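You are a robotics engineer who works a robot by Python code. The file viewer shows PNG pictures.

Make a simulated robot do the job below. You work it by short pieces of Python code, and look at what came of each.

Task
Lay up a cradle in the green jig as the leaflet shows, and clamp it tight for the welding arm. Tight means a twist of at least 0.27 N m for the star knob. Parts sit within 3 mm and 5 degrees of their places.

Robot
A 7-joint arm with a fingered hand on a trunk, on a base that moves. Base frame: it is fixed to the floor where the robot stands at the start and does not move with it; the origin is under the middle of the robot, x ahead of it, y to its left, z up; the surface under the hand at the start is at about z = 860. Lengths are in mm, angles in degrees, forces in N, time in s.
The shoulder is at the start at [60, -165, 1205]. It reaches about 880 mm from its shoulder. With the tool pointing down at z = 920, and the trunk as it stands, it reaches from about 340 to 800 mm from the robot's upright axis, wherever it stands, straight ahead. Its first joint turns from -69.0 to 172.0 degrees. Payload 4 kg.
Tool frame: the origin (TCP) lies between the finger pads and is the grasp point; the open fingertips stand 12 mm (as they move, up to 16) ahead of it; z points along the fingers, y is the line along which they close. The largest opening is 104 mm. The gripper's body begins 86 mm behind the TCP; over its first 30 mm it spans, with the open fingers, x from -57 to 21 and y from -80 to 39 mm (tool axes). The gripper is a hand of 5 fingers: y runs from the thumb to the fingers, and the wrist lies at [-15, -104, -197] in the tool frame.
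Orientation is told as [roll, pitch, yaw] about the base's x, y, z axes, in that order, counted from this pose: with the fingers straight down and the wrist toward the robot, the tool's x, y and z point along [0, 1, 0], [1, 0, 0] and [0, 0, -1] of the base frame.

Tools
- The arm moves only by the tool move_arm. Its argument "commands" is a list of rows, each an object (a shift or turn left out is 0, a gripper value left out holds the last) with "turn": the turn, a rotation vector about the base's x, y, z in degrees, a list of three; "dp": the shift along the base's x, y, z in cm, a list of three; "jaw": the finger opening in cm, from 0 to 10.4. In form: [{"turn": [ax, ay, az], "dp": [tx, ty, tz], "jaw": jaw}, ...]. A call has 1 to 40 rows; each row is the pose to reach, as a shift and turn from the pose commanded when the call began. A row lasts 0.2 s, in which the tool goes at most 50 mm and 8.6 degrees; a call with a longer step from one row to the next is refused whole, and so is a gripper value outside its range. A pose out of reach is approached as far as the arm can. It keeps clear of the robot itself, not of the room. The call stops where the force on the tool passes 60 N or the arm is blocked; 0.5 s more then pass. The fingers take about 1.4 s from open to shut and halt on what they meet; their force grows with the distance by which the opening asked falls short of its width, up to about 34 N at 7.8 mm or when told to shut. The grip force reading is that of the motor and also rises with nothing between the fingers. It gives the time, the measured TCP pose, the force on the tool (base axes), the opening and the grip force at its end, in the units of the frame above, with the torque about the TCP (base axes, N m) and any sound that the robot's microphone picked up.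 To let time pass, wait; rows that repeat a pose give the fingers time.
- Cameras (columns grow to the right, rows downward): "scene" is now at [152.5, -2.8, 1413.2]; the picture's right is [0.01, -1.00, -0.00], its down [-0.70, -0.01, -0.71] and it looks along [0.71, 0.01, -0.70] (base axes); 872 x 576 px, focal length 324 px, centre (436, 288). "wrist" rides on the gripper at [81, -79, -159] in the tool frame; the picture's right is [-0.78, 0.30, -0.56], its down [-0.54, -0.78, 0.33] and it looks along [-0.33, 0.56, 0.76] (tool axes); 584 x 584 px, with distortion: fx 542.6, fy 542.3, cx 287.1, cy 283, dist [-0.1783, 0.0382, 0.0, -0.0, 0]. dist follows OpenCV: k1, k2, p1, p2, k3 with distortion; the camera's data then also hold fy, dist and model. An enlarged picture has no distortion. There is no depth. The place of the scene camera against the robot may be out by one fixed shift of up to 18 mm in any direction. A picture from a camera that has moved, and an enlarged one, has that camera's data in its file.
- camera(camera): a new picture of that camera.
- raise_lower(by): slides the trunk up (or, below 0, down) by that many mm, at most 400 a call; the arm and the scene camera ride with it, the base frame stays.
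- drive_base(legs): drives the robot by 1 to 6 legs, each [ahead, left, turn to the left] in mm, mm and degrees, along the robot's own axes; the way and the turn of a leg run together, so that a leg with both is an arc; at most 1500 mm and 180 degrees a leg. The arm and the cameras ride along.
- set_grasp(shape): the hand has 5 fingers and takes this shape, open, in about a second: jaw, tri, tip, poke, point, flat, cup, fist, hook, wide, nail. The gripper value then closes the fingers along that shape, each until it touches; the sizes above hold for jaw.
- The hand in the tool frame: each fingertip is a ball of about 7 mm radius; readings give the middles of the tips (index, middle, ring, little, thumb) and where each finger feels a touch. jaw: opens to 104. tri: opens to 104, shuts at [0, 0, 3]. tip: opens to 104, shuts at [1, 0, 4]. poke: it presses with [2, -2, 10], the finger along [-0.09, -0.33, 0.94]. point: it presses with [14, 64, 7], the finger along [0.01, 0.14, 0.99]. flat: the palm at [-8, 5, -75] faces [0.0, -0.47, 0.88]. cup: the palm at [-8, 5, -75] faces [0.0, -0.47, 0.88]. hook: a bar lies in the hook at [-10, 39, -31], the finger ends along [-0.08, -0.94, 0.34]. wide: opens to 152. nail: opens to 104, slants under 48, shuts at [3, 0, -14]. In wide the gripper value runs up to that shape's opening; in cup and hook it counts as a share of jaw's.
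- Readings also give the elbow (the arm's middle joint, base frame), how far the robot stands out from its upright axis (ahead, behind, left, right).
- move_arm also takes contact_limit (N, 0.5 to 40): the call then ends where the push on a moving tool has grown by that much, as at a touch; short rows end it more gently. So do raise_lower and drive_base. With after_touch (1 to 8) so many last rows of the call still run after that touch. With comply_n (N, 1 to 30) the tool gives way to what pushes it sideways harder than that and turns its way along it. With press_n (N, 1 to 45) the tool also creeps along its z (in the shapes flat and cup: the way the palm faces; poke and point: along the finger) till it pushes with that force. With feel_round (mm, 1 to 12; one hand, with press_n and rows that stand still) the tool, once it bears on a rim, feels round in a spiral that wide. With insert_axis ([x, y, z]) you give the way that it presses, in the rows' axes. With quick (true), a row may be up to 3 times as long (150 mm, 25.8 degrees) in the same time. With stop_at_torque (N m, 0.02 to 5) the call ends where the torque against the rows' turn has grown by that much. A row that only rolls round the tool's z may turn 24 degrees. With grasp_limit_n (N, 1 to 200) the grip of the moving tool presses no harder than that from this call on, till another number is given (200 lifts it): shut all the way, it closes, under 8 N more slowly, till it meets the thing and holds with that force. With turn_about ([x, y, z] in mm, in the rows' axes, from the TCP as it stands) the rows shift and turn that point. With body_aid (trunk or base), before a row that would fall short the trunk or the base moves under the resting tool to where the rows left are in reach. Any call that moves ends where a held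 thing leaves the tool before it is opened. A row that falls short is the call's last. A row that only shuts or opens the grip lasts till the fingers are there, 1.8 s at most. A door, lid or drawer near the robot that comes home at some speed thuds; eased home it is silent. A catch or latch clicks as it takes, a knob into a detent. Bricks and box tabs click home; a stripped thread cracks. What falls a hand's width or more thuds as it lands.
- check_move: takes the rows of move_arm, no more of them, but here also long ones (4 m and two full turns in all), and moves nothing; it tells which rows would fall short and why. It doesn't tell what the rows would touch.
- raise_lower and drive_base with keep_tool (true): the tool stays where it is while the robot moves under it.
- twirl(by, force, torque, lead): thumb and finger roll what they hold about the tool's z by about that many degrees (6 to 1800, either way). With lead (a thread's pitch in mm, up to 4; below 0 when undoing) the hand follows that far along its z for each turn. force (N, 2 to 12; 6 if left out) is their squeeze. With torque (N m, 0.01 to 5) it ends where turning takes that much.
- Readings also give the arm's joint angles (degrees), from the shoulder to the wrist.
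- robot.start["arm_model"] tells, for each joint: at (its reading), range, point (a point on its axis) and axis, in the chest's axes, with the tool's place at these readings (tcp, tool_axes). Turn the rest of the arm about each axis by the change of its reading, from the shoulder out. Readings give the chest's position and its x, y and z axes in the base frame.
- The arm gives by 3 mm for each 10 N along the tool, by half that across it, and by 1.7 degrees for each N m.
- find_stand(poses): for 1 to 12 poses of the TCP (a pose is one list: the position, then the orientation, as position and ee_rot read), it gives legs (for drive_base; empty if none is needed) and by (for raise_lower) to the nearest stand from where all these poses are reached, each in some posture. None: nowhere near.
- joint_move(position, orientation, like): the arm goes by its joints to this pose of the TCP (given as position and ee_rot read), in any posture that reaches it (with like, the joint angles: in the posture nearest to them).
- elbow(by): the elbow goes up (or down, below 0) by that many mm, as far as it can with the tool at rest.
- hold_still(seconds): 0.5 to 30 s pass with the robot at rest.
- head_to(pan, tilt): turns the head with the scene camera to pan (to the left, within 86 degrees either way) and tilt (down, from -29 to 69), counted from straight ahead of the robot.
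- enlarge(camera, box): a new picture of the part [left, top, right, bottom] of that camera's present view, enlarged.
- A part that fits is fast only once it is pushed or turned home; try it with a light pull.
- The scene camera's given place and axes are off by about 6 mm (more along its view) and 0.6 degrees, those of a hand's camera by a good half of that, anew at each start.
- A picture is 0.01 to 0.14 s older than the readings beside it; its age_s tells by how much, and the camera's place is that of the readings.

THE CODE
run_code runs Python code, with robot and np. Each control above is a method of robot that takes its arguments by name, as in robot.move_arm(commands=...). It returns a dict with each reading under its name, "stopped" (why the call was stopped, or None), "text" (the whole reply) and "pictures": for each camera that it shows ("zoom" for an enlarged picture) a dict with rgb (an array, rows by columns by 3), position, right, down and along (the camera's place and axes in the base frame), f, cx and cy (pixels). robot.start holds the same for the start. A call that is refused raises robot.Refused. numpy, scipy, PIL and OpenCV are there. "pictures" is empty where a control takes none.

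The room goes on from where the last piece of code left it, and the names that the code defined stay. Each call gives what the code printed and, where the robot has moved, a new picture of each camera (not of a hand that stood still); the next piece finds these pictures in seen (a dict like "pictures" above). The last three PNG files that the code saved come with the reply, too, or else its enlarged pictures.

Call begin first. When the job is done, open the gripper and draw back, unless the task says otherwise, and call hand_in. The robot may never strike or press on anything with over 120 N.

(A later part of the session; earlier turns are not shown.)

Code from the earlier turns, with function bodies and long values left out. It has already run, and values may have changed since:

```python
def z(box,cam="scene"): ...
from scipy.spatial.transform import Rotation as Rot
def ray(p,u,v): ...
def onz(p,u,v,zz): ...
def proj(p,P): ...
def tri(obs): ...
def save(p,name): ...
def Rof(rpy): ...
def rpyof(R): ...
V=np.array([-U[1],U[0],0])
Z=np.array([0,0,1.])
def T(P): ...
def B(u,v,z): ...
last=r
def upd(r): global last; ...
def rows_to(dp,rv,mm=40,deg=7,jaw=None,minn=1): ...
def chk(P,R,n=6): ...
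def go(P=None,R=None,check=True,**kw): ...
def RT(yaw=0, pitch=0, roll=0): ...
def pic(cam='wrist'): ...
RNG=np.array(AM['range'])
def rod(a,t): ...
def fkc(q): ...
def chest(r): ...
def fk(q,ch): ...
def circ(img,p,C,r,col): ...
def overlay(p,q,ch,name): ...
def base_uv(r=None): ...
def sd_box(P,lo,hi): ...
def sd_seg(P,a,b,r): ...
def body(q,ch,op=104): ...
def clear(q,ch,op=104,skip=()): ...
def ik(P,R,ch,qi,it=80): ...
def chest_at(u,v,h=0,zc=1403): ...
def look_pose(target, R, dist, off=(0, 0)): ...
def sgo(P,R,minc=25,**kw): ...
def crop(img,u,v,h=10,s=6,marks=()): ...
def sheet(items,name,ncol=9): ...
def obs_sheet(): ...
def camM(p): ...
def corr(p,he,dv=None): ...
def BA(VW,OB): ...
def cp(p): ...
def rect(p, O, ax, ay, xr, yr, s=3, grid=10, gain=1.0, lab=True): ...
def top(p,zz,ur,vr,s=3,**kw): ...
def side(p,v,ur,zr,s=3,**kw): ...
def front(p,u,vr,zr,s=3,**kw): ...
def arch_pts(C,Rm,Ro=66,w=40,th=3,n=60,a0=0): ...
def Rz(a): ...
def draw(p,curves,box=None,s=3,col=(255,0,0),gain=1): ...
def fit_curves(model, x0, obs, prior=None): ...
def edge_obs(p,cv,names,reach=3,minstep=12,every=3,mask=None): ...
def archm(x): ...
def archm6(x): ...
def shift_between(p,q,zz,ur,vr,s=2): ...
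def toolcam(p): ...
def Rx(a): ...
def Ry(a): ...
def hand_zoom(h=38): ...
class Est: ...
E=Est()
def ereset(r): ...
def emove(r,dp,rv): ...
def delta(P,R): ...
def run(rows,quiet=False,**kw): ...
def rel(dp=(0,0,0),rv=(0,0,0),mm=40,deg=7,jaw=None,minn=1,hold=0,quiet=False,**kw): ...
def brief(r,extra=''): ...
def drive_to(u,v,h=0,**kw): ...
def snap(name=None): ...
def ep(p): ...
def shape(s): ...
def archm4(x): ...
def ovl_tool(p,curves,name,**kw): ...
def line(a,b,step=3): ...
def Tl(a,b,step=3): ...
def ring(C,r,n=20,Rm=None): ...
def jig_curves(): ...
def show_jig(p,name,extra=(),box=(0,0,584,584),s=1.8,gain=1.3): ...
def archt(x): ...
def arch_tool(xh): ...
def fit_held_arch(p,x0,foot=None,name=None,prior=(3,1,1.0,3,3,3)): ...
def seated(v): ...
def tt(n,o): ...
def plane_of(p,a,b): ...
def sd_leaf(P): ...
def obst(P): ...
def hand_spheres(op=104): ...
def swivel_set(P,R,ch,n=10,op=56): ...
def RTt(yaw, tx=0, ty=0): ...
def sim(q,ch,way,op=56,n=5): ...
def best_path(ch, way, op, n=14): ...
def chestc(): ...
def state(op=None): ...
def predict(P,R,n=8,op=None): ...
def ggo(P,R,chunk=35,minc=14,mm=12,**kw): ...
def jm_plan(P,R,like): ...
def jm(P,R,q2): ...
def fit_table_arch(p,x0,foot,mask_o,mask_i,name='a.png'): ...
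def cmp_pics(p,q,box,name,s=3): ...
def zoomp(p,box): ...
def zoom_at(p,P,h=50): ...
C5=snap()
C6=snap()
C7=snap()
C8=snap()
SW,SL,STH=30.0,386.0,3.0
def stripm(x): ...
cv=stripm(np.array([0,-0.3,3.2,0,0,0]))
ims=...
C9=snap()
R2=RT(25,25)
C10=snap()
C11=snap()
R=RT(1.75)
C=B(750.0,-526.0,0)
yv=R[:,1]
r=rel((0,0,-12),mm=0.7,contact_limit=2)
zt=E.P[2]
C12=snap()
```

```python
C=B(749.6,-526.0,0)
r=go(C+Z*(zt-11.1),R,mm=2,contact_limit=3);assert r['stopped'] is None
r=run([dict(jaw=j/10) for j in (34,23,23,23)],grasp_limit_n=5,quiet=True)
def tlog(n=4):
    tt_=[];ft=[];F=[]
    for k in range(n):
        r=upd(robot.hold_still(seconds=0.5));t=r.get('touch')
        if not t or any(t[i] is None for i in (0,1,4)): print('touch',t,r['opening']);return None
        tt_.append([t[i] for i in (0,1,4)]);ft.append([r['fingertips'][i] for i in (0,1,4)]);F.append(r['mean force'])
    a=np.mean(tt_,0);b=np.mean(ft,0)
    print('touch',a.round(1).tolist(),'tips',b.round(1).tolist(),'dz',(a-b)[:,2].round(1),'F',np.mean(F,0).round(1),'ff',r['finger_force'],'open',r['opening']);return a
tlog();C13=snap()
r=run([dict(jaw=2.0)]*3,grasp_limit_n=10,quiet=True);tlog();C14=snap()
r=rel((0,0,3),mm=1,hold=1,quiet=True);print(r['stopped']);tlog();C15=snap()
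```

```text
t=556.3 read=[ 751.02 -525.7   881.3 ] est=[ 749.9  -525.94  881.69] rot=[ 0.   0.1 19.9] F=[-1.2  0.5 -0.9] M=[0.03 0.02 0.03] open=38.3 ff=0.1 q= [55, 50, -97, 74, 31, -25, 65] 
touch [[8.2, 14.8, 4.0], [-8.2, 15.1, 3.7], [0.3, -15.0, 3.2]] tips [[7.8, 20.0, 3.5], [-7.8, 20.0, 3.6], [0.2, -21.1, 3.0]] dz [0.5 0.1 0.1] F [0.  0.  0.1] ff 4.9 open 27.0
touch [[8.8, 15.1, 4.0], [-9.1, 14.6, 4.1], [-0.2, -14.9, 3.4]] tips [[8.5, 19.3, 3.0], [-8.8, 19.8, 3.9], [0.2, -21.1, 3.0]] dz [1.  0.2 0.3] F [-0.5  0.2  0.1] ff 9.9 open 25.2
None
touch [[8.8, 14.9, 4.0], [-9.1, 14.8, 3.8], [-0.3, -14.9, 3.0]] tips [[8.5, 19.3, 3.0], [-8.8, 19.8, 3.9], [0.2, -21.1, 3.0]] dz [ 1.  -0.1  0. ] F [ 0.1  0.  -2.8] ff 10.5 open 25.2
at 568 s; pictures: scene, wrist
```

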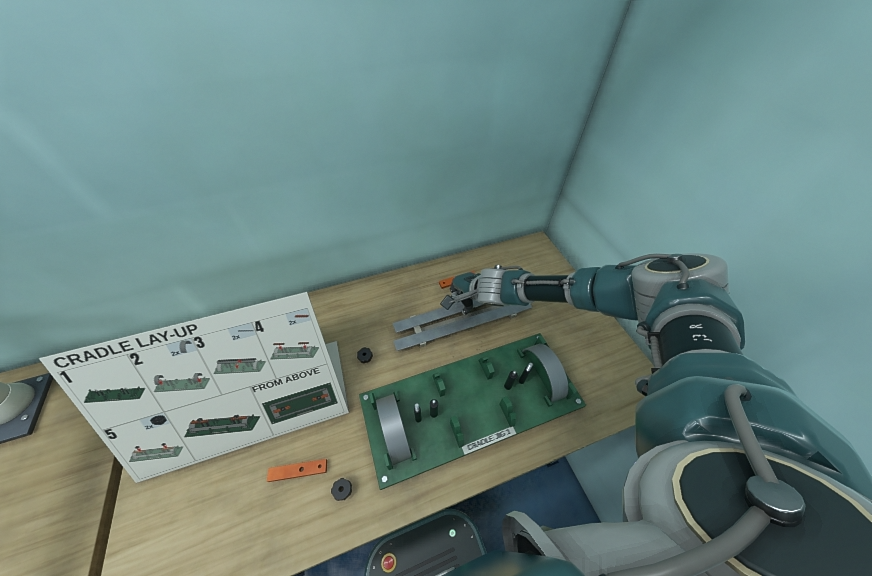

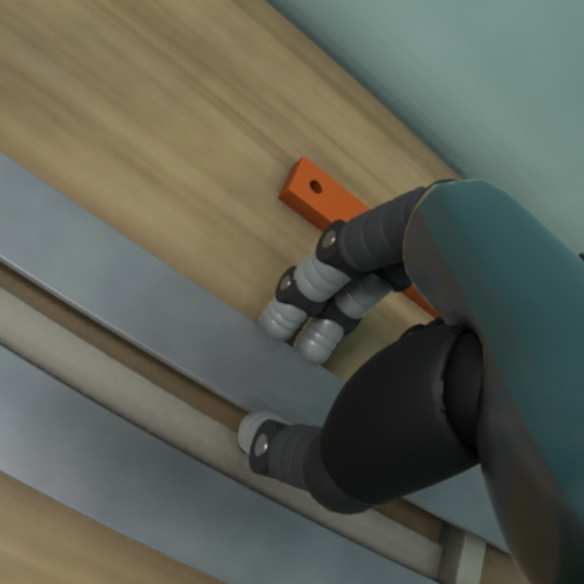

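```python
def strip_edges(p,x0,reach=5):
    t=toolcam(p);cv=stripm(np.array(x0,float))
    e=edge_obs(t,cv,['t+'],reach,every=1,minstep=8,mask=lambda u,v:(3<u<250) or (322<u<338) or (495<u<505 and False))
    e+=edge_obs(t,cv,['b-'],reach,every=1,minstep=8,mask=lambda u,v:(3<u<228) or (385<u<435))
    return e
def fit_strip(p,x0=(0,-0.3,3.2,0,0,0),prior=(0.01,1,1,4,3,3),name=None):
    x=np.array(x0,float)
    import io,contextlib
    for reach in (6,3):
        e=strip_edges(p,x,reach)
        with contextlib.redirect_stdout(io.StringIO()) as f: x=fit_curves(stripm,np.array(x0,float),e,prior=np.array(prior)*3)
    print(f.getvalue().strip(),len(e))
    if name: cv=stripm(x);save(draw(toolcam(p),[cv[k] for k in('t+','t-','b-')],box=np.array([0,130,584,584]),s=1.8,gain=1.3),name)
    return x
for p in (C5,C6,C13,C14,C15): fit_strip(p)
for k in range(3):
    robot.hold_still(seconds=3);p=snap();fit_strip(p,name='a.png');print(last.get('touch'))
```

```text
fit [ 0.    0.16  2.98  0.15 -0.8   0.77] rms 0.67 67
fit [ 0.    0.24  2.92 -0.29 -0.46  0.51] rms 0.35 66
fit [ 0.    0.55  2.76 -0.66 -0.3  -0.09] rms 0.18 66
fit [ 0.    0.58  2.76 -0.57 -0.32 -0.06] rms 0.17 66
fit [ 0.    0.29  2.93 -0.07 -0.02  0.27] rms 0.3 70
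fit [ 0.   -0.04  3.04 -0.78 -0.38 -0.33] rms 0.51 69
[[9.0, 14.5, 4.6], [-8.1, 13.5, 4.9], None, None, [-0.9, -16.5, 3.2]]
fit [-0.   -0.12  3.06 -0.77 -0.23  0.39] rms 0.17 69
[[8.9, 15.2, 4.5], [-9.2, 13.2, 3.7], None, None, [0.1, -16.2, 2.8]]
fit [ 0.   -0.02  3.02 -0.74 -0.3   0.41] rms 0.16 69
[[9.5, 14.0, 4.2], [-9.1, 14.2, 3.6], None, None, [0.0, -16.2, 2.9]]
at 578 s; pictures: scene, wrist, a.png
```

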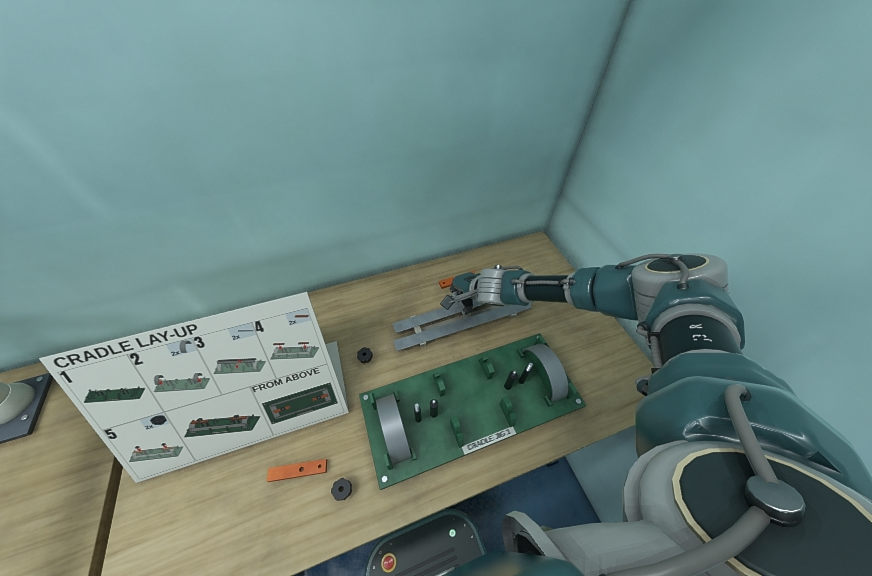

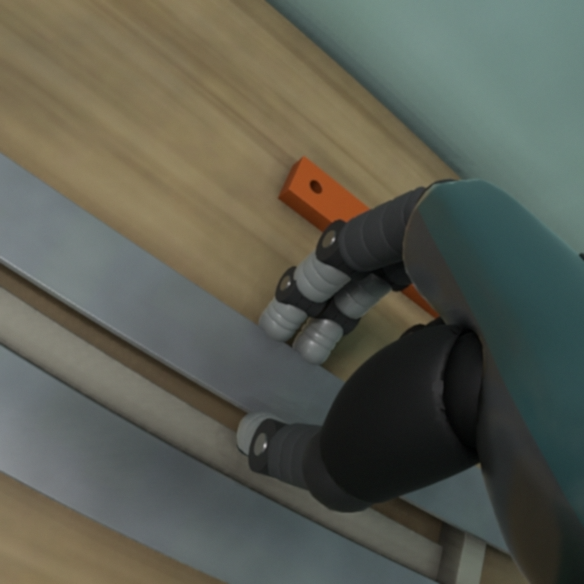

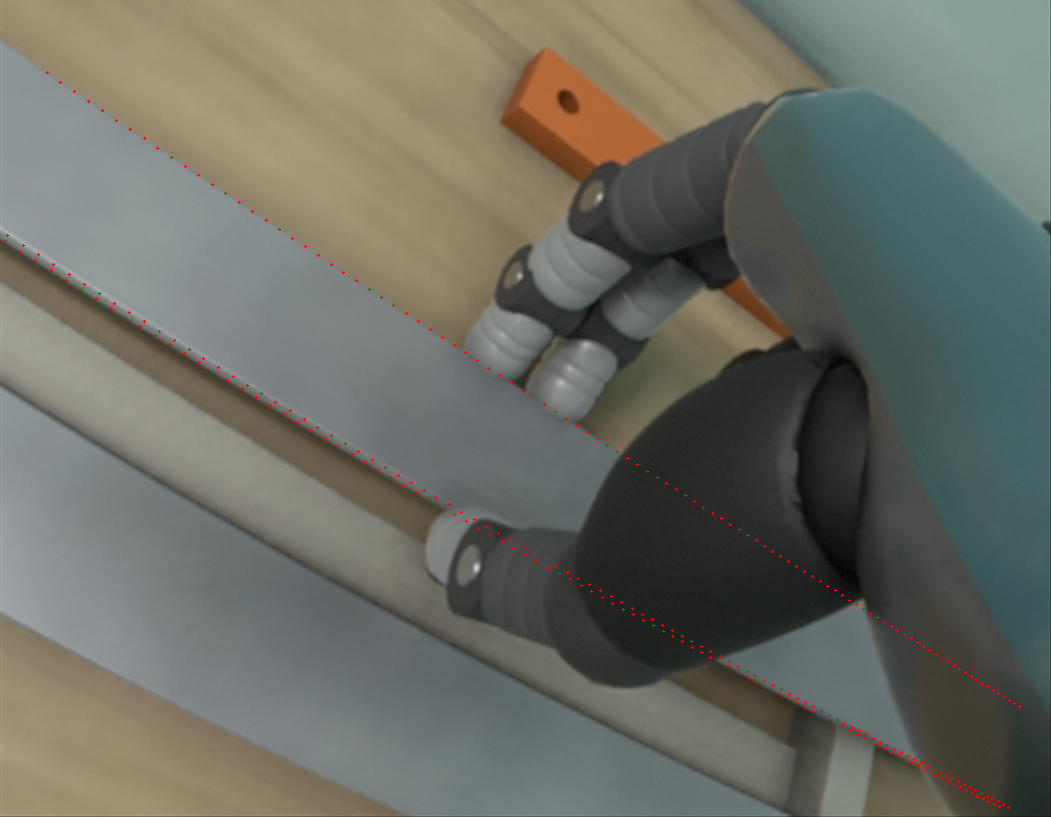

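```python
def held(r): return r['stopped'] is None and r.get('touch') and sum(t is not None for t in r['touch'])>=3
def sfit():
    p=snap();x=fit_strip(p);print('    ',last.get('touch'),last['finger_force'],last['mean force']);return x
r=rel((0,0,3),mm=1.5,hold=2,quiet=True);assert held(r);sfit()
rows=[dict(dp=list(B(0,v,0)/10)) for v in (5,10,5,0,-5,-10,-5,0,0,0)]
r=run(rows,quiet=True);assert held(r);sfit()
rows=[dict(dp=[0,0,zz/10]) for zz in (3,6,3,0,3,6,3,0,0,0)]
r=run(rows,quiet=True);assert held(r);sfit()
rows=[dict(turn=list(V*a)) for a in (3,6,9,12,15,15,15)]
r=run(rows,quiet=True);assert held(r);sfit();robot.hold_still(seconds=3);sfit()
```

```text
fit [ 0.   -0.02  3.07 -0.31 -0.42  0.52] rms 0.49 70
     [[9.3, 14.7, 3.6], [-8.4, 14.0, 4.2], None, None, [0.0, -15.6, 2.9]] 10.0 [0.12, -0.11, -3.03]
fit [ 0.   -0.03  3.07 -0.29 -0.45  0.54] rms 0.5 70
     [[9.6, 13.8, 4.4], [-8.5, 13.2, 4.6], None, None, [1.2, -16.6, 3.3]] 10.4 [-0.3, 0.2, -3.15]
fit [ 0.   -0.02  3.08 -0.45 -0.79  0.71] rms 0.59 70
     [[8.7, 12.9, 4.2], [-9.3, 13.6, 3.9], None, None, [-0.3, -15.5, 3.9]] 10.0 [0.14, 0.07, -3.19]
Traceback (most recent call last):
  File "code103", line 10, in <module>
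    r=run(rows,quiet=True);assert held(r);sfit();robot.hold_still(seconds=3);sfit()
                                  ~~~~^^^
AssertionError
at 587 s; pictures: scene, wrist
```

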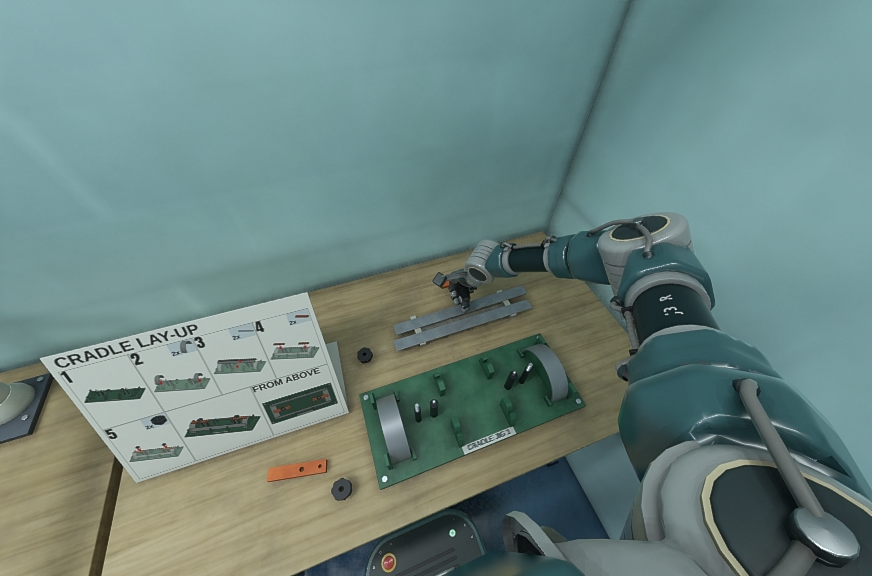

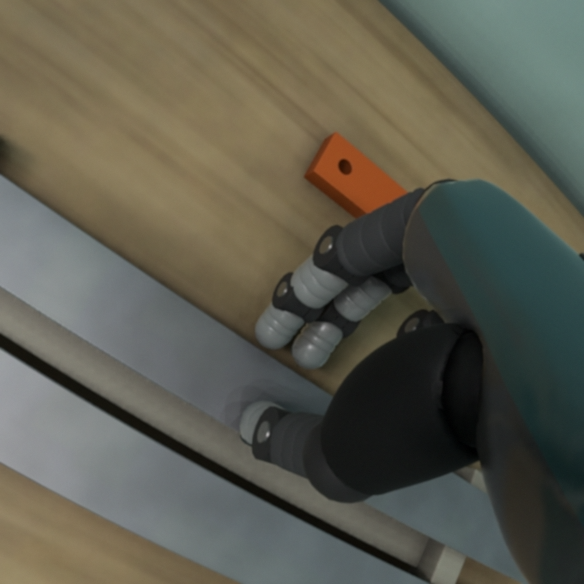

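```python
ereset(last)
rel((0,0,30),mm=8)
def strip_views():
    R2=RT(25,25)
    ggo(look_pose(B(728,-380,880),R2,340,(-0.2,-0.1)),R2,chunk=100,mm=30);a=snap()
    ggo(look_pose(B(728,-690,880),R2,340,(-0.2,-0.1)),R2,chunk=100,mm=30);b=snap()
    save(np.hstack([top(ep(a),880.3,(670,785),(-400,-300),5,grid=5),top(ep(b),880.3,(670,785),(-740,-640),5,grid=5)]),'a.png');return a,b
C16,C17=strip_views()
for tau in (48,):
  for bs in ((270,-260,0),(290,-280,0),(280,-240,15)):
    s=swivel_set(B(752,-526,880),RTt(0,-tau),chest_at(*bs),n=8,op=16);print(bs,[(x[0][:2],x[1],x[2]) for x in s[:3]])
```

```text
t=588.7 read=[ 750.38 -525.7   920.9 ] est=[ 750.72 -526.75  919.61] rot=[ 0.3 14.5 20.1] F=[ 0.2  0.6 -0.5] M=[-0.01  0.    0.02] open=17.8 ff=0.0 q= [71, 47, -111, 71, 71, -34, 38] 
t=591.4 read=[ 698.38 -439.62 1035.2 ] est=[ 698.52 -439.32 1035.41] rot=[-0.1 25.1 43.3] F=[ 0.5  0.3 -0.3] M=[ 0.   -0.04 -0.01] open=17.8 ff=0.0 q= [86, 48, -112, 92, 82, -54, 22] 
   least clearance (109.0, 'table', 'f') elbow [ 470.54 -641.91 1396.6 ]
t=596.1 read=[ 698.89 -749.24 1035.8 ] est=[ 698.64 -749.22 1035.56] rot=[ 0.2 24.9 43.3] F=[-0.3  0.7  0.3] M=[-0.02  0.01 -0.01] open=17.8 ff=0.1 q= [78, 62, -103, 54, 107, -58, -38] 
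   least clearance (82.0, 'side', 'wrist') elbow [ 404.51 -695.07 1375.3 ]
(270, -260, 0) [([(4.0, 'table', 'f'), (90.0, 'wall', 'wrist')], [68.0, 36.0, -113.0, 55.0, 101.0, -61.0, 18.0], [589.0, -608.0, 1292.0]), ([(4.0, 'table', 'f'), (90.0, 'wall', 'wrist')], [67.0, 37.0, -111.0, 55.0, 99.0, -62.0, 18.0], [586.0, -610.0, 1288.0]), ([(4.0, 'table', 'f'), (90.0, 'wall', 'wrist')], [59.0, 38.0, -93.0, 55.0, 86.0, -69.0, 18.0], [567.0, -616.0, 1260.0])]
(290, -280, 0) [([(4.0, 'table', 'f'), (89.0, 'wall', 'wrist')], [54.0, 40.0, -84.0, 63.0, 78.0, -72.0, 24.0], [569.0, -646.0, 1245.0]), ([(4.0, 'table', 'f'), (91.0, 'wall', 'wrist')], [34.0, 32.0, -42.0, 63.0, 49.0, -89.0, 16.0], [526.0, -612.0, 1169.0]), ([(4.0, 'table', 'f'), (89.0, 'wall', 'wrist')], [73.0, 37.0, -122.0, 63.0, 103.0, -56.0, 24.0], [614.0, -631.0, 1310.0])]
(280, -240, 15) [([(4.0, 'table', 'f'), (90.0, 'wall', 'wrist')], [67.0, 59.0, -117.0, 67.0, 103.0, -53.0, 19.0], [618.0, -608.0, 1322.0]), ([(4.0, 'table', 'f'), (90.0, 'wall', 'wrist')], [29.0, 57.0, -52.0, 67.0, 72.0, -75.0, 18.0], [554.0, -619.0, 1236.0]), ([(4.0, 'table', 'f'), (90.0, 'wall', 'wrist')], [27.0, 55.0, -47.0, 67.0, 70.0, -76.0, 18.0], [549.0, -617.0, 1228.0])]
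at 597 s; pictures: scene, wrist, a.png
```

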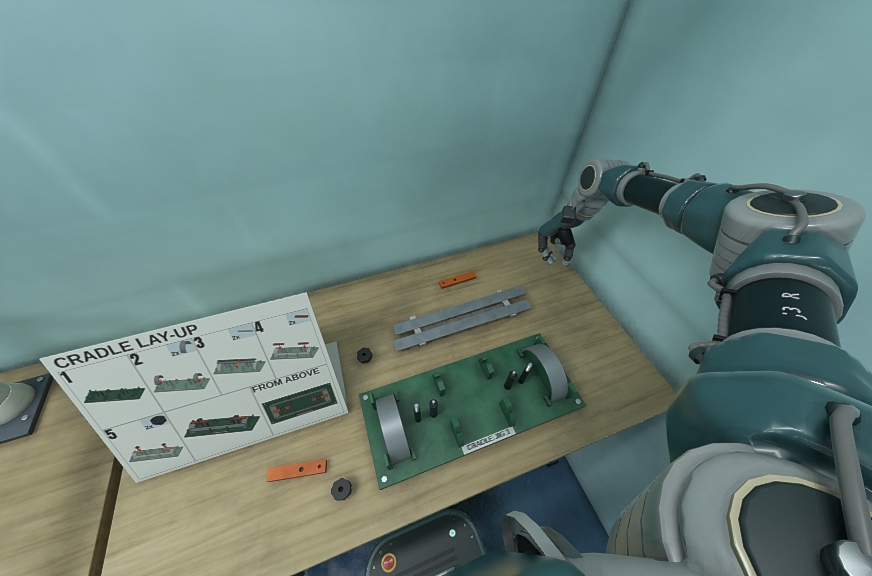

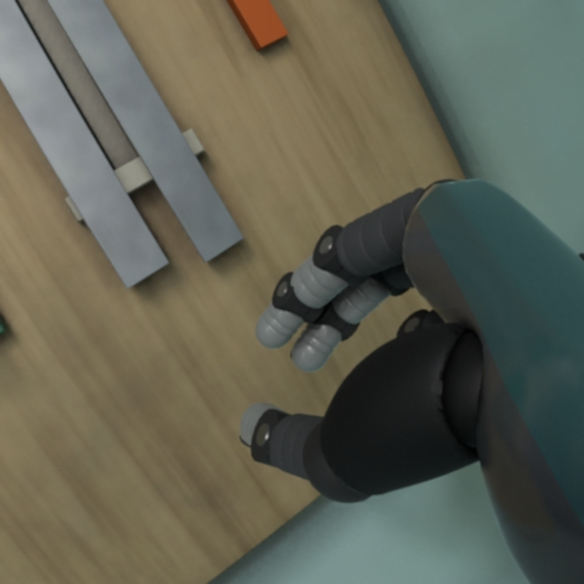

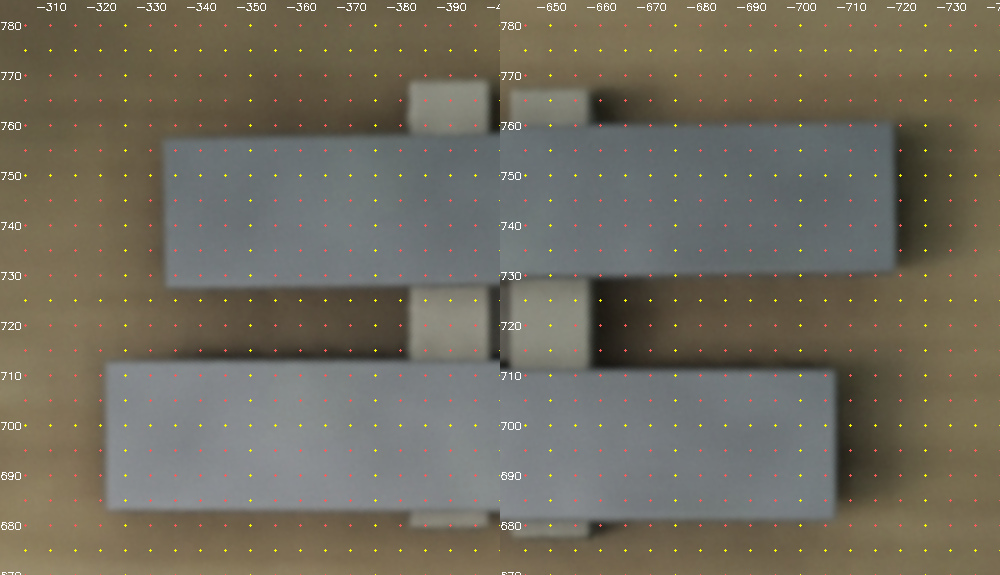

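```python
p=robot.camera(camera='scene')['pictures']['scene']
save(p['rgb'],'a.png')
p=snap()
save(p['rgb'],'b.png')
print(T(E.P), base_uv())
```

```text
[ 698.64 -749.22 1035.56] [ 168.79 -237.09    0.1 ]
at 597 s; pictures: scene, wrist, a.png, b.png
```

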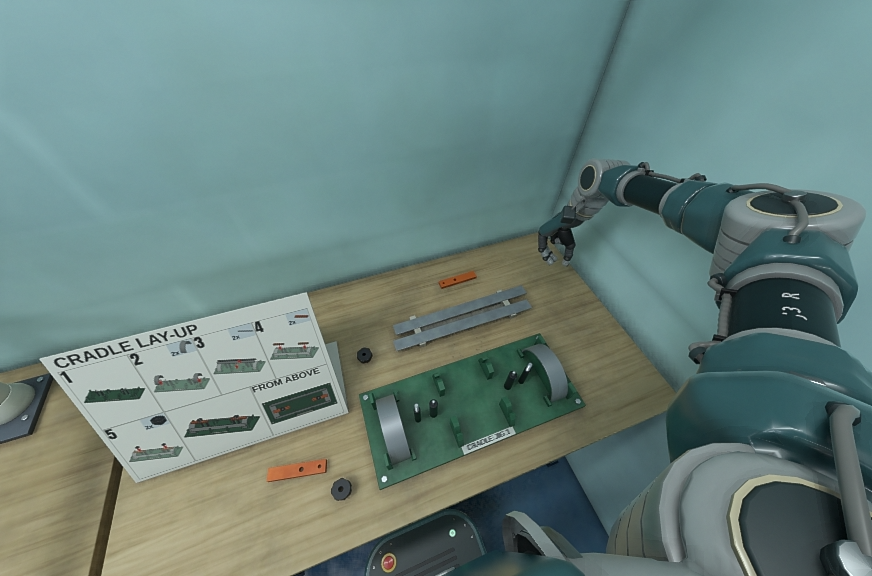

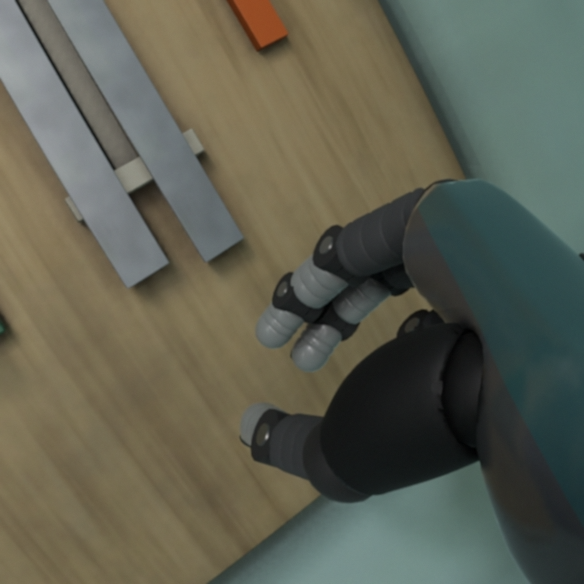

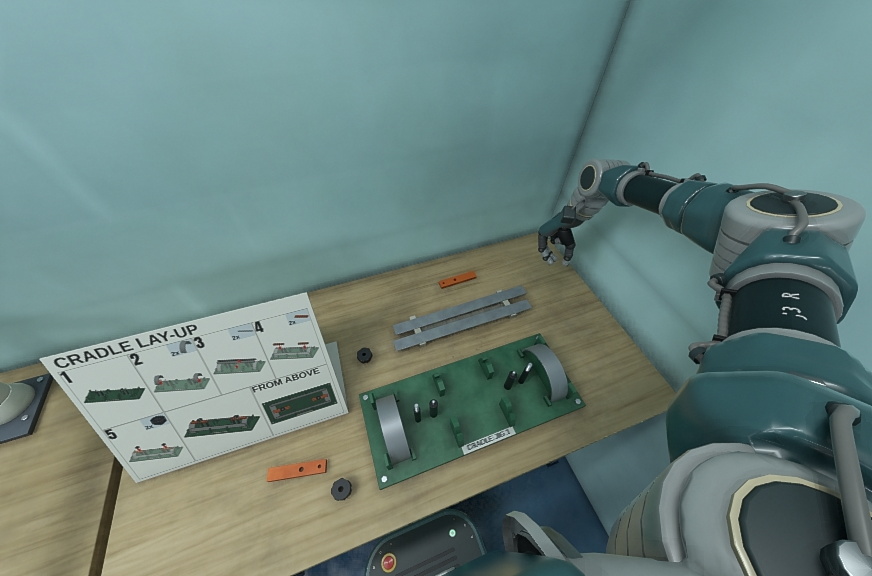

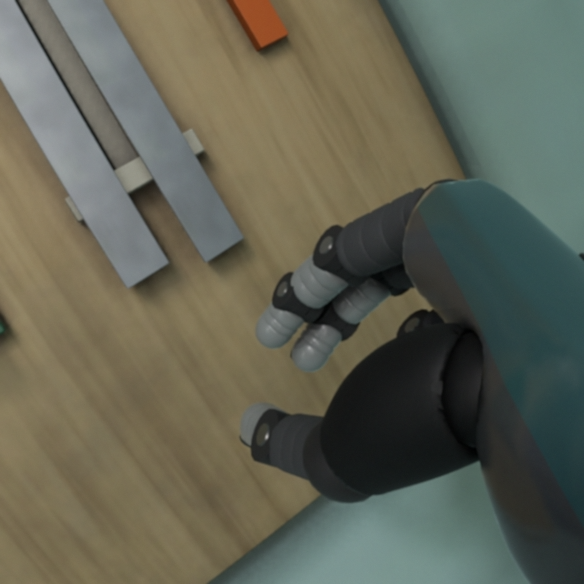

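```python
print(last['chest position'],T(last['chest position']),last['stands out'])
Rg=RTt(0,-48)
for (bu,bv) in ((168,-237),(230,-250),(280,-260)):
    ch=chest_at(bu,bv,0,1400)
    print('base',bu,bv)
    for nm,P,R in (('pick',B(752,-526,880),Rg),('far',B(566,-450,914),RTt(0,31.3)),('near',B(452,-450,914),RTt(0,-31.3))):
        o=swivel_set(P,R,ch,n=8,op=20)
        print(' ',nm,len(o)); 
        for x in o[:3]: print('     ',x)
print(RNG)
```

```text
[240.3, -176.9, 1417.7] [ 172.6  -243.41 1417.7 ] [610.0, 240.0, 240.0, 579.0]
base 168 -237
  pick 0
  far 8
      ([(47.0, 'table', 'th'), (170.0, 'side', 'upper')], [51.0, 57.0, -128.0, 111.0, -48.0, -76.0, 134.0], [372.0, -677.0, 1269.0])
      ([(47.0, 'table', 'th'), (246.0, 'leaf', 'tip')], [-27.0, -12.0, 22.0, 111.0, 58.0, -27.0, -65.0], [90.0, -333.0, 1095.0])
      ([(47.0, 'table', 'th'), (156.0, 'side', 'upper')], [29.0, 62.0, -99.0, 111.0, -53.0, -66.0, 125.0], [307.0, -691.0, 1246.0])
  near 8
      ([(52.0, 'table', 'f'), (158.0, 'side', 'upper')], [4.0, 61.0, -45.0, 120.0, 40.0, -73.0, 50.0], [254.0, -689.0, 1225.0])
      ([(52.0, 'table', 'f'), (154.0, 'side', 'upper')], [8.0, 62.0, -48.0, 120.0, 40.0, -72.0, 52.0], [261.0, -693.0, 1233.0])
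      ([(52.0, 'table', 'f'), (173.0, 'side', 'upper')], [87.0, 56.0, -146.0, 120.0, 41.0, -44.0, 89.0], [424.0, -674.0, 1376.0])
base 230 -250
  pick 8
      ([(3.0, 'table', 'f'), (92.0, 'wall', 'wrist')], [59.0, 30.0, -88.0, 38.0, 86.0, -72.0, 8.0], [550.0, -564.0, 1247.0])
      ([(3.0, 'table', 'f'), (93.0, 'wall', 'wrist')], [53.0, 29.0, -69.0, 38.0, 70.0, -77.0, 7.0], [538.0, -560.0, 1224.0])
      ([(3.0, 'table', 'f'), (92.0, 'wall', 'wrist')], [64.0, 30.0, -102.0, 38.0, 97.0, -68.0, 8.0], [560.0, -563.0, 1263.0])
  far 7
      ([(47.0, 'table', 'th'), (164.0, 'side', 'upper')], [49.0, 55.0, -135.0, 116.0, -51.0, -87.0, 134.0], [433.0, -683.0, 1256.0])
      ([(47.0, 'table', 'th'), (167.0, 'side', 'upper')], [50.0, 54.0, -137.0, 116.0, -51.0, -88.0, 135.0], [439.0, -680.0, 1257.0])
      ([(47.0, 'table', 'th'), (246.0, 'leaf', 'tip')], [-43.0, 7.0, 4.0, 116.0, 18.0, -5.0, -9.0], [73.0, -457.0, 1139.0])
  near 8
      ([(53.0, 'table', 'f'), (138.0, 'side', 'upper')], [74.0, 63.0, -137.0, 129.0, 30.0, -53.0, 92.0], [442.0, -709.0, 1343.0])
      ([(52.0, 'table', 'f'), (132.0, 'side', 'upper')], [69.0, 65.0, -130.0, 129.0, 31.0, -54.0, 88.0], [427.0, -715.0, 1334.0])
      ([(52.0, 'table', 'f'), (192.0, 'side', 'upper')], [-24.0, 46.0, -18.0, 129.0, 27.0, -82.0, 39.0], [209.0, -655.0, 1175.0])
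base 280 -260
  pick 8
      ([(3.0, 'table', 'f'), (90.0, 'wall', 'wrist')], [58.0, 40.0, -91.0, 59.0, 84.0, -69.0, 20.0], [569.0, -626.0, 1257.0])
      ([(3.0, 'table', 'f'), (91.0, 'wall', 'wrist')], [36.0, 32.0, -42.0, 59.0, 50.0, -88.0, 12.0], [523.0, -593.0, 1173.0])
      ([(3.0, 'table', 'f'), (90.0, 'wall', 'wrist')], [60.0, 40.0, -95.0, 59.0, 86.0, -68.0, 20.0], [573.0, -626.0, 1264.0])
  far 8
      ([(47.0, 'table', 'th'), (246.0, 'leaf', 'tip')], [-51.0, 13.0, -1.0, 118.0, 81.0, 7.0, -70.0], [92.0, -499.0, 1177.0])
      ([(47.0, 'table', 'th'), (246.0, 'leaf', 'tip')], [-51.0, 2.0, 7.0, 118.0, -76.0, 5.0, 81.0], [88.0, -436.0, 1169.0])
      ([(47.0, 'table', 'th'), (139.0, 'side', 'upper')], [27.0, 60.0, -116.0, 118.0, -62.0, -85.0, 127.0], [415.0, -708.0, 1233.0])
  near 8
      ([(53.0, 'table', 'f'), (110.0, 'side', 'upper')], [42.0, 71.0, -108.0, 134.0, 22.0, -62.0, 86.0], [420.0, -737.0, 1301.0])
      ([(52.0, 'table', 'f'), (109.0, 'side', 'upper')], [33.0, 71.0, -98.0, 134.0, 22.0, -63.0, 82.0], [404.0, -738.0, 1293.0])
      ([(52.0, 'table', 'f'), (110.0, 'side', 'upper')], [10.0, 71.0, -72.0, 134.0, 23.0, -66.0, 74.0], [366.0, -737.0, 1274.0])
[[ -66.  170.]
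 [ -23.  147.]
 [-147.  147.]
 [   2.  144.]
 [-164.  164.]
 [-115.  115.]
 [-172.  172.]]
at 597 s; pictures: none, as the robot has not moved
```

```python
q0=np.array(last['joint angles'])
ch=chest_at(270,-260,0,1417)
Pc,Rc=fk(q0,chestc())[:2]
way=[(B(760,-526,1000),RTt(0,-10)),(B(765,-526,960),Rg),(B(765,-526,880),Rg),(B(745,-526,1050),Rg),(B(700,-480,1080),RTt(0,-10))]
o=sim(q0,ch,way,op=20)
for x in o: print(x)
q1=np.array(o[-1][1],float)
for (bu,bv,zc) in ((168,-260,1417),(100,-260,1417),(30,-260,1417),(100,-260,1300),(30,-260,1300),(-30,-260,1300),(30,-200,1300)):
    ch=chest_at(bu,bv,0,zc)
    way=[(B(566,-450,1050),RTt(0,10)),(B(566,-450,1000),RTt(0,31.3)),(B(566,-450,914),RTt(0,31.3))]
    print(bu,bv,zc)
    for x in sim(q1,ch,way,op=20): print('   ',x)
```

```text
([(138.0, 'side', 'upper'), (148.0, 'wall', 'f')], [30, 76, -109, 38, 89, -7, -51], [416, -702, 1246])
None
Traceback (most recent call last):
  File "code110", line 7, in <module>
    q1=np.array(o[-1][1],float)
                ~~~~~^^^
TypeError: 'NoneType' object is not subscriptable
at 597 s; pictures: none, as the robot has not moved
```

```python
way=[(B(680,-600,1030),RT(10,10)),(B(650,-503,1020),RTt(0,-20)),(B(650,-503,1000),Rg)]
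o=sim(q0,chestc(),way,op=20,n=8)
for x in o: print(x)
q1=np.array(o[-1][1],float)
ch=chest_at(272,-266,0,1417)
way=[(B(765,-526,960),Rg),(B(765,-526,880),Rg),(B(745,-526,1050),Rg),(B(740,-480,1080),RTt(0,-10))]
o=sim(q1,ch,way,op=20,n=8)
for x in o: print(x)
q1=np.array(o[-1][1],float)
for (bu,bv,zc) in ((168,-260,1417),(100,-260,1417),(30,-260,1417),(100,-260,1300),(30,-260,1300),(-30,-260,1300),(30,-200,1300)):
    ch=chest_at(bu,bv,0,zc)
    way=[(B(566,-450,1050),RTt(0,10)),(B(566,-450,1000),RTt(0,31.3)),(B(566,-450,914),RTt(0,31.3))]
    print(bu,bv,zc)
    for x in sim(q1,ch,way,op=20,n=10): print('   ',x)
```

```text
([(-119.0, 'side', 'upper'), (101.0, 'table', 'upper')], [85, 39, -113, 45, 110, -65, -31], [585, -861, 1025])
([(-1.0, 'side', 'upper'), (109.0, 'table', 'upper')], [88, 23, -118, 33, 111, -72, -12], [603, -761, 1033])
([(88.0, 'side', 'upper'), (95.0, 'table', 'upper')], [84, 18, -114, 13, 123, -76, -16], [600, -738, 1013])
None
Traceback (most recent call last):
  File "code111", line 9, in <module>
    q1=np.array(o[-1][1],float)
                ~~~~~^^^
TypeError: 'NoneType' object is not subscriptable
at 597 s; pictures: none, as the robot has not moved
```

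```python
print(T(last['elbow']),T(fk(np.array(last['joint angles']),chestc())[2][3]))
```

```text
[ 401.5  -692.39 1377.7 ] [ 512.38 -979.28 1009.36]
at 597 s; pictures: none, as the robot has not moved
```

```python
q0=np.array(robot.start['arm_model']['at'],float)
print(T(last['elbow']),T(fk(np.array(last['joint angles']),chestc())[2][3]), fk(np.array(last['joint angles']),chest(last))[0],last['position'])
# which globals do the helpers use?
import types
used=set()
def names(co):
    s=set(co.co_names)
    for c in co.co_consts:
        if isinstance(c,types.CodeType): s|=names(c)
    return s
for k_,f_ in list(globals().items()):
    if isinstance(f_,types.FunctionType) and f_.__globals__ is globals():
        used|={n_ for n_ in names(f_.__code__) if n_ in globals() and not isinstance(globals()[n_],(types.FunctionType,types.ModuleType,type))}
print(sorted(used))
qq=np.array(last['joint angles'])
way=[(B(680,-600,1030),RT(10,10)),(B(650,-503,1020),RTt(0,-20)),(B(650,-503,1000),Rg)]
o=sim(qq,chestc(),way,op=20,n=8)
for x in o: print(x)
qq=np.array([y for y in o if y][-1][1],float)
ch=chest_at(272,-266,0,1417)
way=[(B(765,-526,960),Rg),(B(765,-526,880),Rg),(B(745,-526,1050),Rg),(B(740,-480,1080),RTt(0,-10))]
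o=sim(qq,ch,way,op=20,n=8)
for x in o: print(x)
```

```text
[ 401.5  -692.39 1377.7 ] [ 403.39 -698.82 1374.71] [ 896.27 -490.02 1037.43] [899.1, -491.9, 1035.5]
['ARo', 'ATH', 'AW', 'AX', 'CAMA', 'CAMT', 'E', 'HE', 'JU', 'JV', 'JZ', 'MT', 'OBS', 'P', 'PT', 'R', 'R0', 'RNG', 'SL', 'STH', 'SW', 'TA0', 'TC', 'TCP0', 'TH', 'U', 'V', 'VIEWS', 'VW', 'Z', 'last', 'q0', 'rng', 'robot', 'v', 'x']
([(99.0, 'side', 'wrist'), (181.0, 'table', 'f')], [81, 73, -109, 95, 73, -37, 22], [348, -727, 1390])
([(122.0, 'side', 'upper'), (169.0, 'table', 'f')], [81, 63, -109, 104, 64, -53, 51], [398, -703, 1381])
([(123.0, 'table', 'f'), (150.0, 'side', 'upper')], [78, 47, -108, 75, 94, -72, 28], [472, -642, 1359])
([(76.0, 'wall', 'wrist'), (83.0, 'table', 'f')], [73, 41, -107, 64, 96, -69, 23], [584, -638, 1335])
([(3.0, 'table', 'f'), (76.0, 'wall', 'wrist')], [64, 33, -107, 48, 97, -63, 15], [592, -597, 1283])
([(24.0, 'table', 'f'), (80.0, 'wall', 'wrist')], [83, 50, -107, 81, 95, -77, 29], [559, -677, 1385])
([(112.0, 'wall', 'wrist'), (116.0, 'side', 'upper')], [85, 66, -108, 119, 51, -58, 67], [483, -731, 1399])
at 597 s; pictures: none, as the robot has not moved
```

```python
qq=np.array([85,66,-108,100,60,-58,50],float)
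for (bu,bv,zc) in ((168,-260,1417),(100,-260,1417),(30,-260,1417),(100,-260,1300),(30,-260,1300),(-30,-260,1300),(30,-200,1300)):
    ch=chest_at(bu,bv,0,zc)
    way=[(B(566,-450,1050),RTt(0,10)),(B(566,-450,1000),RTt(0,31.3)),(B(566,-450,914),RTt(0,31.3))]
    print(bu,bv,zc)
    for x in sim(qq,ch,way,op=20,n=10): print('   ',x)
```

```text
168 -260 1417
    ([(104.0, 'side', 'upper'), (195.0, 'table', 'th')], [66, 72, -112, 136, -1, -63, 97], [335, -740, 1362])
    ([(108.0, 'side', 'upper'), (133.0, 'table', 'th')], [48, 65, -116, 125, -45, -74, 120], [341, -721, 1304])
    ([(47.0, 'table', 'th'), (128.0, 'side', 'upper')], [42, 55, -117, 108, -49, -74, 130], [359, -690, 1256])
100 -260 1417
    ([(115.0, 'side', 'upper'), (195.0, 'table', 'th')], [70, 66, -107, 126, 8, -58, 93], [299, -726, 1360])
    ([(121.0, 'side', 'upper'), (133.0, 'table', 'th')], [51, 62, -109, 118, -37, -66, 118], [293, -712, 1302])
    ([(47.0, 'table', 'th'), (138.0, 'side', 'upper')], [44, 53, -110, 102, -44, -65, 128], [307, -681, 1255])
30 -260 1417
    ([(122.0, 'side', 'upper'), (195.0, 'table', 'th')], [72, 60, -104, 114, 16, -52, 87], [264, -707, 1357])
    ([(133.0, 'table', 'th'), (140.0, 'side', 'upper')], [53, 57, -102, 108, -31, -58, 115], [245, -697, 1294])
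    ([(47.0, 'table', 'th'), (153.0, 'side', 'upper')], [46, 49, -103, 93, -40, -56, 126], [255, -665, 1248])
100 -260 1300
    ([(106.0, 'side', 'upper'), (109.0, 'table', 'f')], [86, 73, -103, 136, 30, -64, 80], [277, -740, 1290])
    ([(105.0, 'side', 'upper'), (133.0, 'table', 'th')], [67, 71, -110, 135, -22, -66, 106], [271, -738, 1246])
    ([(47.0, 'table', 'th'), (110.0, 'side', 'upper')], [58, 64, -113, 123, -33, -67, 116], [294, -719, 1207])
30 -260 1300
    ([(109.0, 'table', 'f'), (119.0, 'side', 'upper')], [87, 65, -101, 123, 35, -60, 76], [248, -722, 1290])
    ([(121.0, 'side', 'upper'), (133.0, 'table', 'th')], [69, 66, -104, 124, -14, -60, 103], [232, -724, 1240])
    ([(47.0, 'table', 'th'), (125.0, 'side', 'upper')], [59, 59, -106, 113, -26, -59, 113], [248, -705, 1200])
-30 -260 1300
    ([(109.0, 'table', 'f'), (123.0, 'side', 'upper')], [88, 58, -100, 110, 40, -55, 71], [222, -701, 1290])
    ([(133.0, 'table', 'th'), (139.0, 'side', 'upper')], [69, 60, -99, 113, -9, -54, 100], [200, -707, 1232])
    ([(47.0, 'table', 'th'), (141.0, 'side', 'upper')], [60, 54, -100, 103, -22, -52, 110], [210, -687, 1190])
30 -200 1300
    ([(109.0, 'table', 'f'), (165.0, 'side', 'upper')], [88, 73, -102, 120, 39, -52, 67], [203, -682, 1293])
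    ([(133.0, 'table', 'th'), (161.0, 'side', 'upper')], [68, 74, -102, 122, -16, -49, 105], [188, -684, 1256])
    ([(47.0, 'table', 'th'), (164.0, 'side', 'upper')], [58, 67, -104, 111, -31, -50, 117], [213, -667, 1218])
at 597 s; pictures: none, as the robot has not moved
```

```python
ggo(B(680,-600,1030),RT(10,10),chunk=80,mm=30)
ggo(B(650,-503,1030),RTt(0,-20),chunk=80,mm=30)
ggo(B(650,-503,1030),Rg,chunk=80,mm=30)
state()
drive_to(265,-260,0)
state()
```

```text
t=599.7 read=[ 682.03 -599.26 1030.9 ] est=[ 680.44 -599.84 1030.2 ] rot=[ 0.   9.9 28.4] F=[-1.  -0.6 -0.1] M=[ 0.02  0.02 -0.01] open=17.8 ff=0.0 q= [82, 73, -111, 95, 73, -37, 22] 
   least clearance (121.0, 'side', 'upper') elbow [ 350.31 -719.48 1394.7 ]
t=602.0 read=[ 649.83 -502.35 1030.5 ] est=[ 649.96 -502.86 1030.11] rot=[-0.2 20.3 18.3] F=[-1.  -0.4 -0.1] M=[-0.02  0.01  0.  ] open=17.8 ff=0.0 q= [83, 64, -110, 105, 65, -54, 51] 
   least clearance (130.0, 'side', 'upper') elbow [ 396.43 -699.13 1391.2 ]
t=605.3 read=[ 648.94 -501.53 1029.  ] est=[ 649.84 -502.77 1029.85] rot=[ 0.4 47.9 18.5] F=[-0.5 -0.8  0.3] M=[0.01 0.   0.02] open=17.8 ff=0.1 q= [83, 49, -110, 79, 96, -74, 29] 
   least clearance (153.0, 'table', 'f') elbow [ 463.44 -647.78 1376.6 ]
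clear [(153.0, 'table', 'f'), (190.0, 'wall', 'wrist'), (198.0, 'side', 'upper'), (213.0, 'leaf', 'cam')] elbow [ 463.44 -647.78 1376.6 ] q [  83.   49. -110.   79.   96.  -74.   29.]
t=607.0 read=[ 747.76 -524.1  1029.2 ] est=[ 747.76 -524.1  1029.2 ] rot=[ 0.4 48.  18.6] F=[-0.5  0.3 -0.4] M=[-0.02 -0.01 -0.01] open=17.8 ff=0.0 q= [83, 49, -110, 79, 96, -74, 29] 
base [ 263.93 -256.44    0.1 ] [614.0, 240.0, 240.0, 486.0]
clear [(93.0, 'wall', 'wrist'), (153.0, 'table', 'f'), (177.0, 'side', 'upper'), (245.0, 'leaf', 'cam')] elbow [ 563.76 -667.05 1377.9 ] q [  83.   49. -110.   79.   96.  -74.   29.]
at 607 s; pictures: scene, wrist
```

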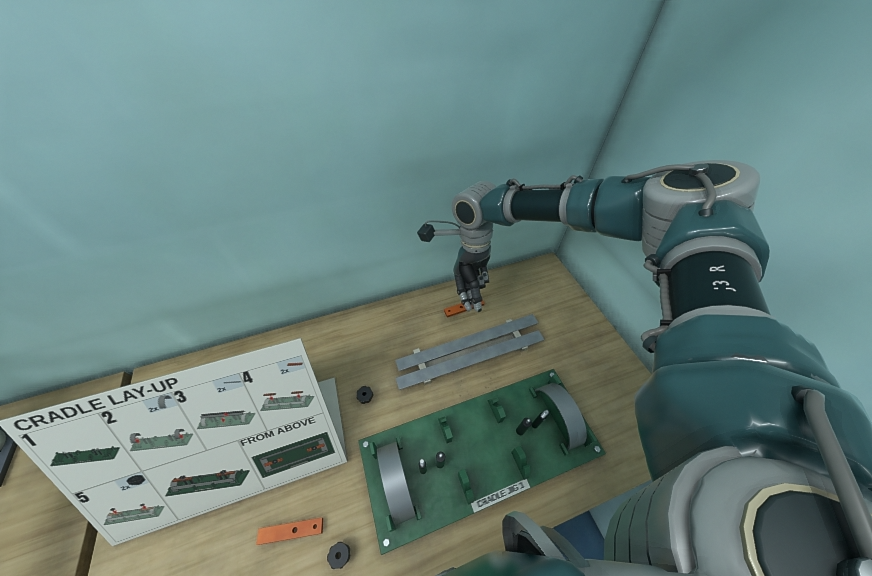

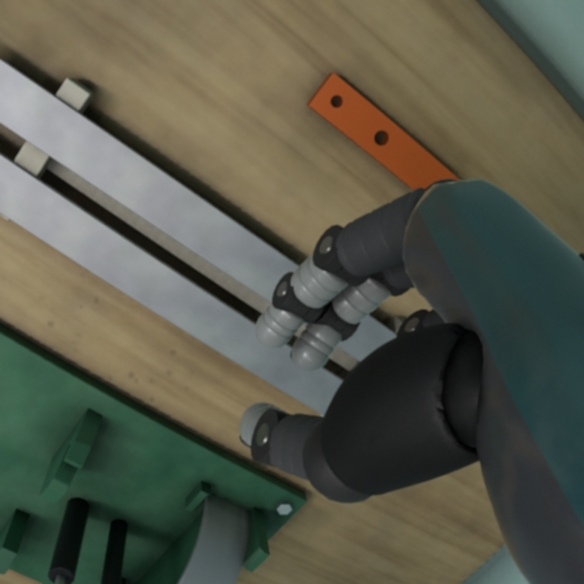

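```python
ggo(B(735,-400,1000),Rg,chunk=80,mm=30);va=snap()
ggo(B(735,-730,1000),Rg,chunk=80,mm=30);vb=snap()
save(np.hstack([top(ep(va),880.3,(670,785),(-400,-300),5,grid=5),top(ep(vb),880.3,(670,785),(-740,-640),5,grid=5)]),'a.png')
```

```text
t=610.0 read=[ 733.87 -401.43 1003.1 ] est=[ 734.59 -400.51 1001.11] rot=[ 0.2 48.  18.5] F=[-0.6  0.1  0.1] M=[-0.01  0.01  0.01] open=17.8 ff=0.0 q= [80, 37, -110, 83, 93, -71, 46] 
   least clearance (97.0, 'wall', 'wrist') elbow [ 604.18 -614.59 1358.2 ]
t=615.8 read=[ 735.05 -730.02 1000.1 ] est=[ 735.01 -730.   1000.02] rot=[-0.3 48.1 18.1] F=[ 0.8 -0.1  0. ] M=[ 0.04 -0.02  0.01] open=17.8 ff=0.0 q= [77, 56, -109, 52, 102, -72, -4] 
   least clearance (104.0, 'wall', 'wrist') elbow [ 528.66 -693.89 1359.6 ]
at 616 s; pictures: scene, wrist, a.png
```

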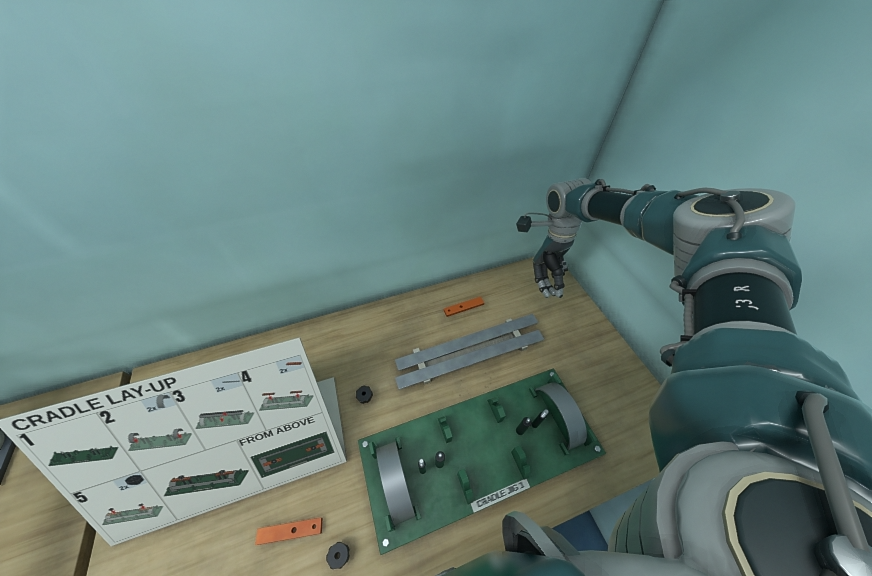

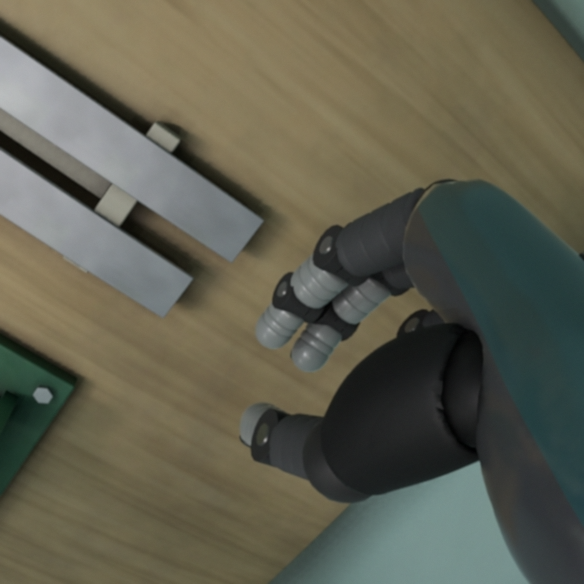

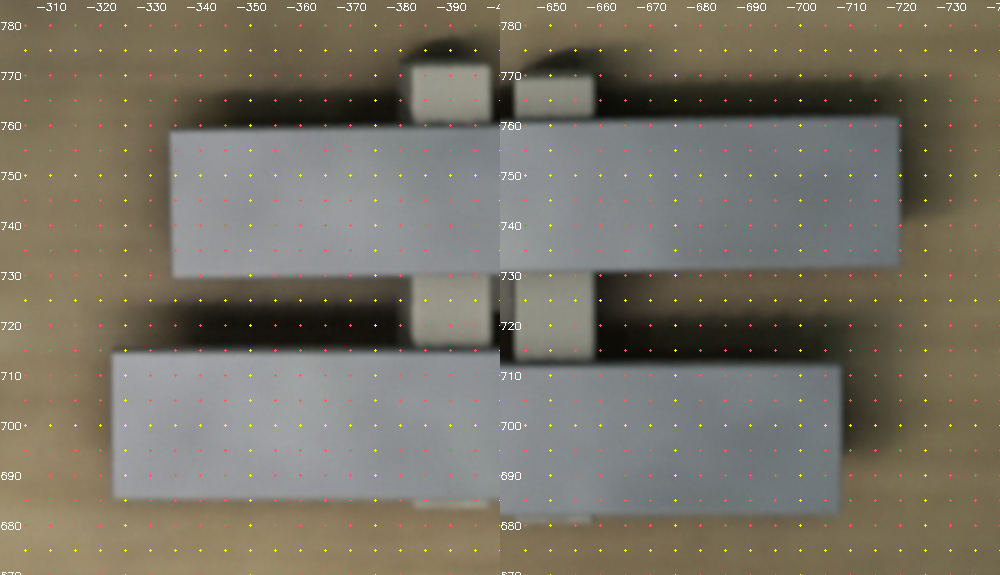

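```python
Rg=RTt(0.7,-48)
ggo(B(764,-527,960),Rg,chunk=80,mm=30)
ggo(B(764,-527,905),Rg,chunk=60,mm=15,minc=5)
vc=snap('a.png')
def tipsW(r=None):
    r=r or last
    return np.array([T(E.P+E.R@np.array(t)) for t in r['fingertips']])
print(tipsW())
save(top(ep(vc),880.3,(690,800),(-580,-440),6,grid=5),'b.png')
```

```text
t=619.5 read=[ 763.89 -525.32  960.6 ] est=[ 763.98 -526.65  960.13] rot=[ 0.2 47.9 19. ] F=[-0.7  0.1  0.5] M=[-0.02  0.01  0.04] open=17.8 ff=0.0 q= [75, 42, -110, 65, 97, -68, 23] 
   least clearance (78.0, 'wall', 'wrist') elbow [ 583.   -633.39 1340.2 ]
t=620.8 read=[ 764.21 -527.22  904.2 ] est=[ 764.04 -527.04  904.84] rot=[ 0.3 48.1 19.2] F=[-0.2  0.6  0.2] M=[-0.03  0.01  0.03] open=17.8 ff=0.1 q= [68, 37, -108, 55, 97, -64, 18] 
   least clearance (28.0, 'table', 'f') elbow [ 587.44 -612.01 1305.5 ]
[[ 772.4  -518.83  887.97]
 [ 772.33 -535.33  889.6 ]
 [ 800.63 -551.73  947.17]
 [ 804.22 -562.89  950.8 ]
 [ 750.2  -527.82  916.05]]
at 621 s; pictures: scene, wrist, a.png, b.png
```

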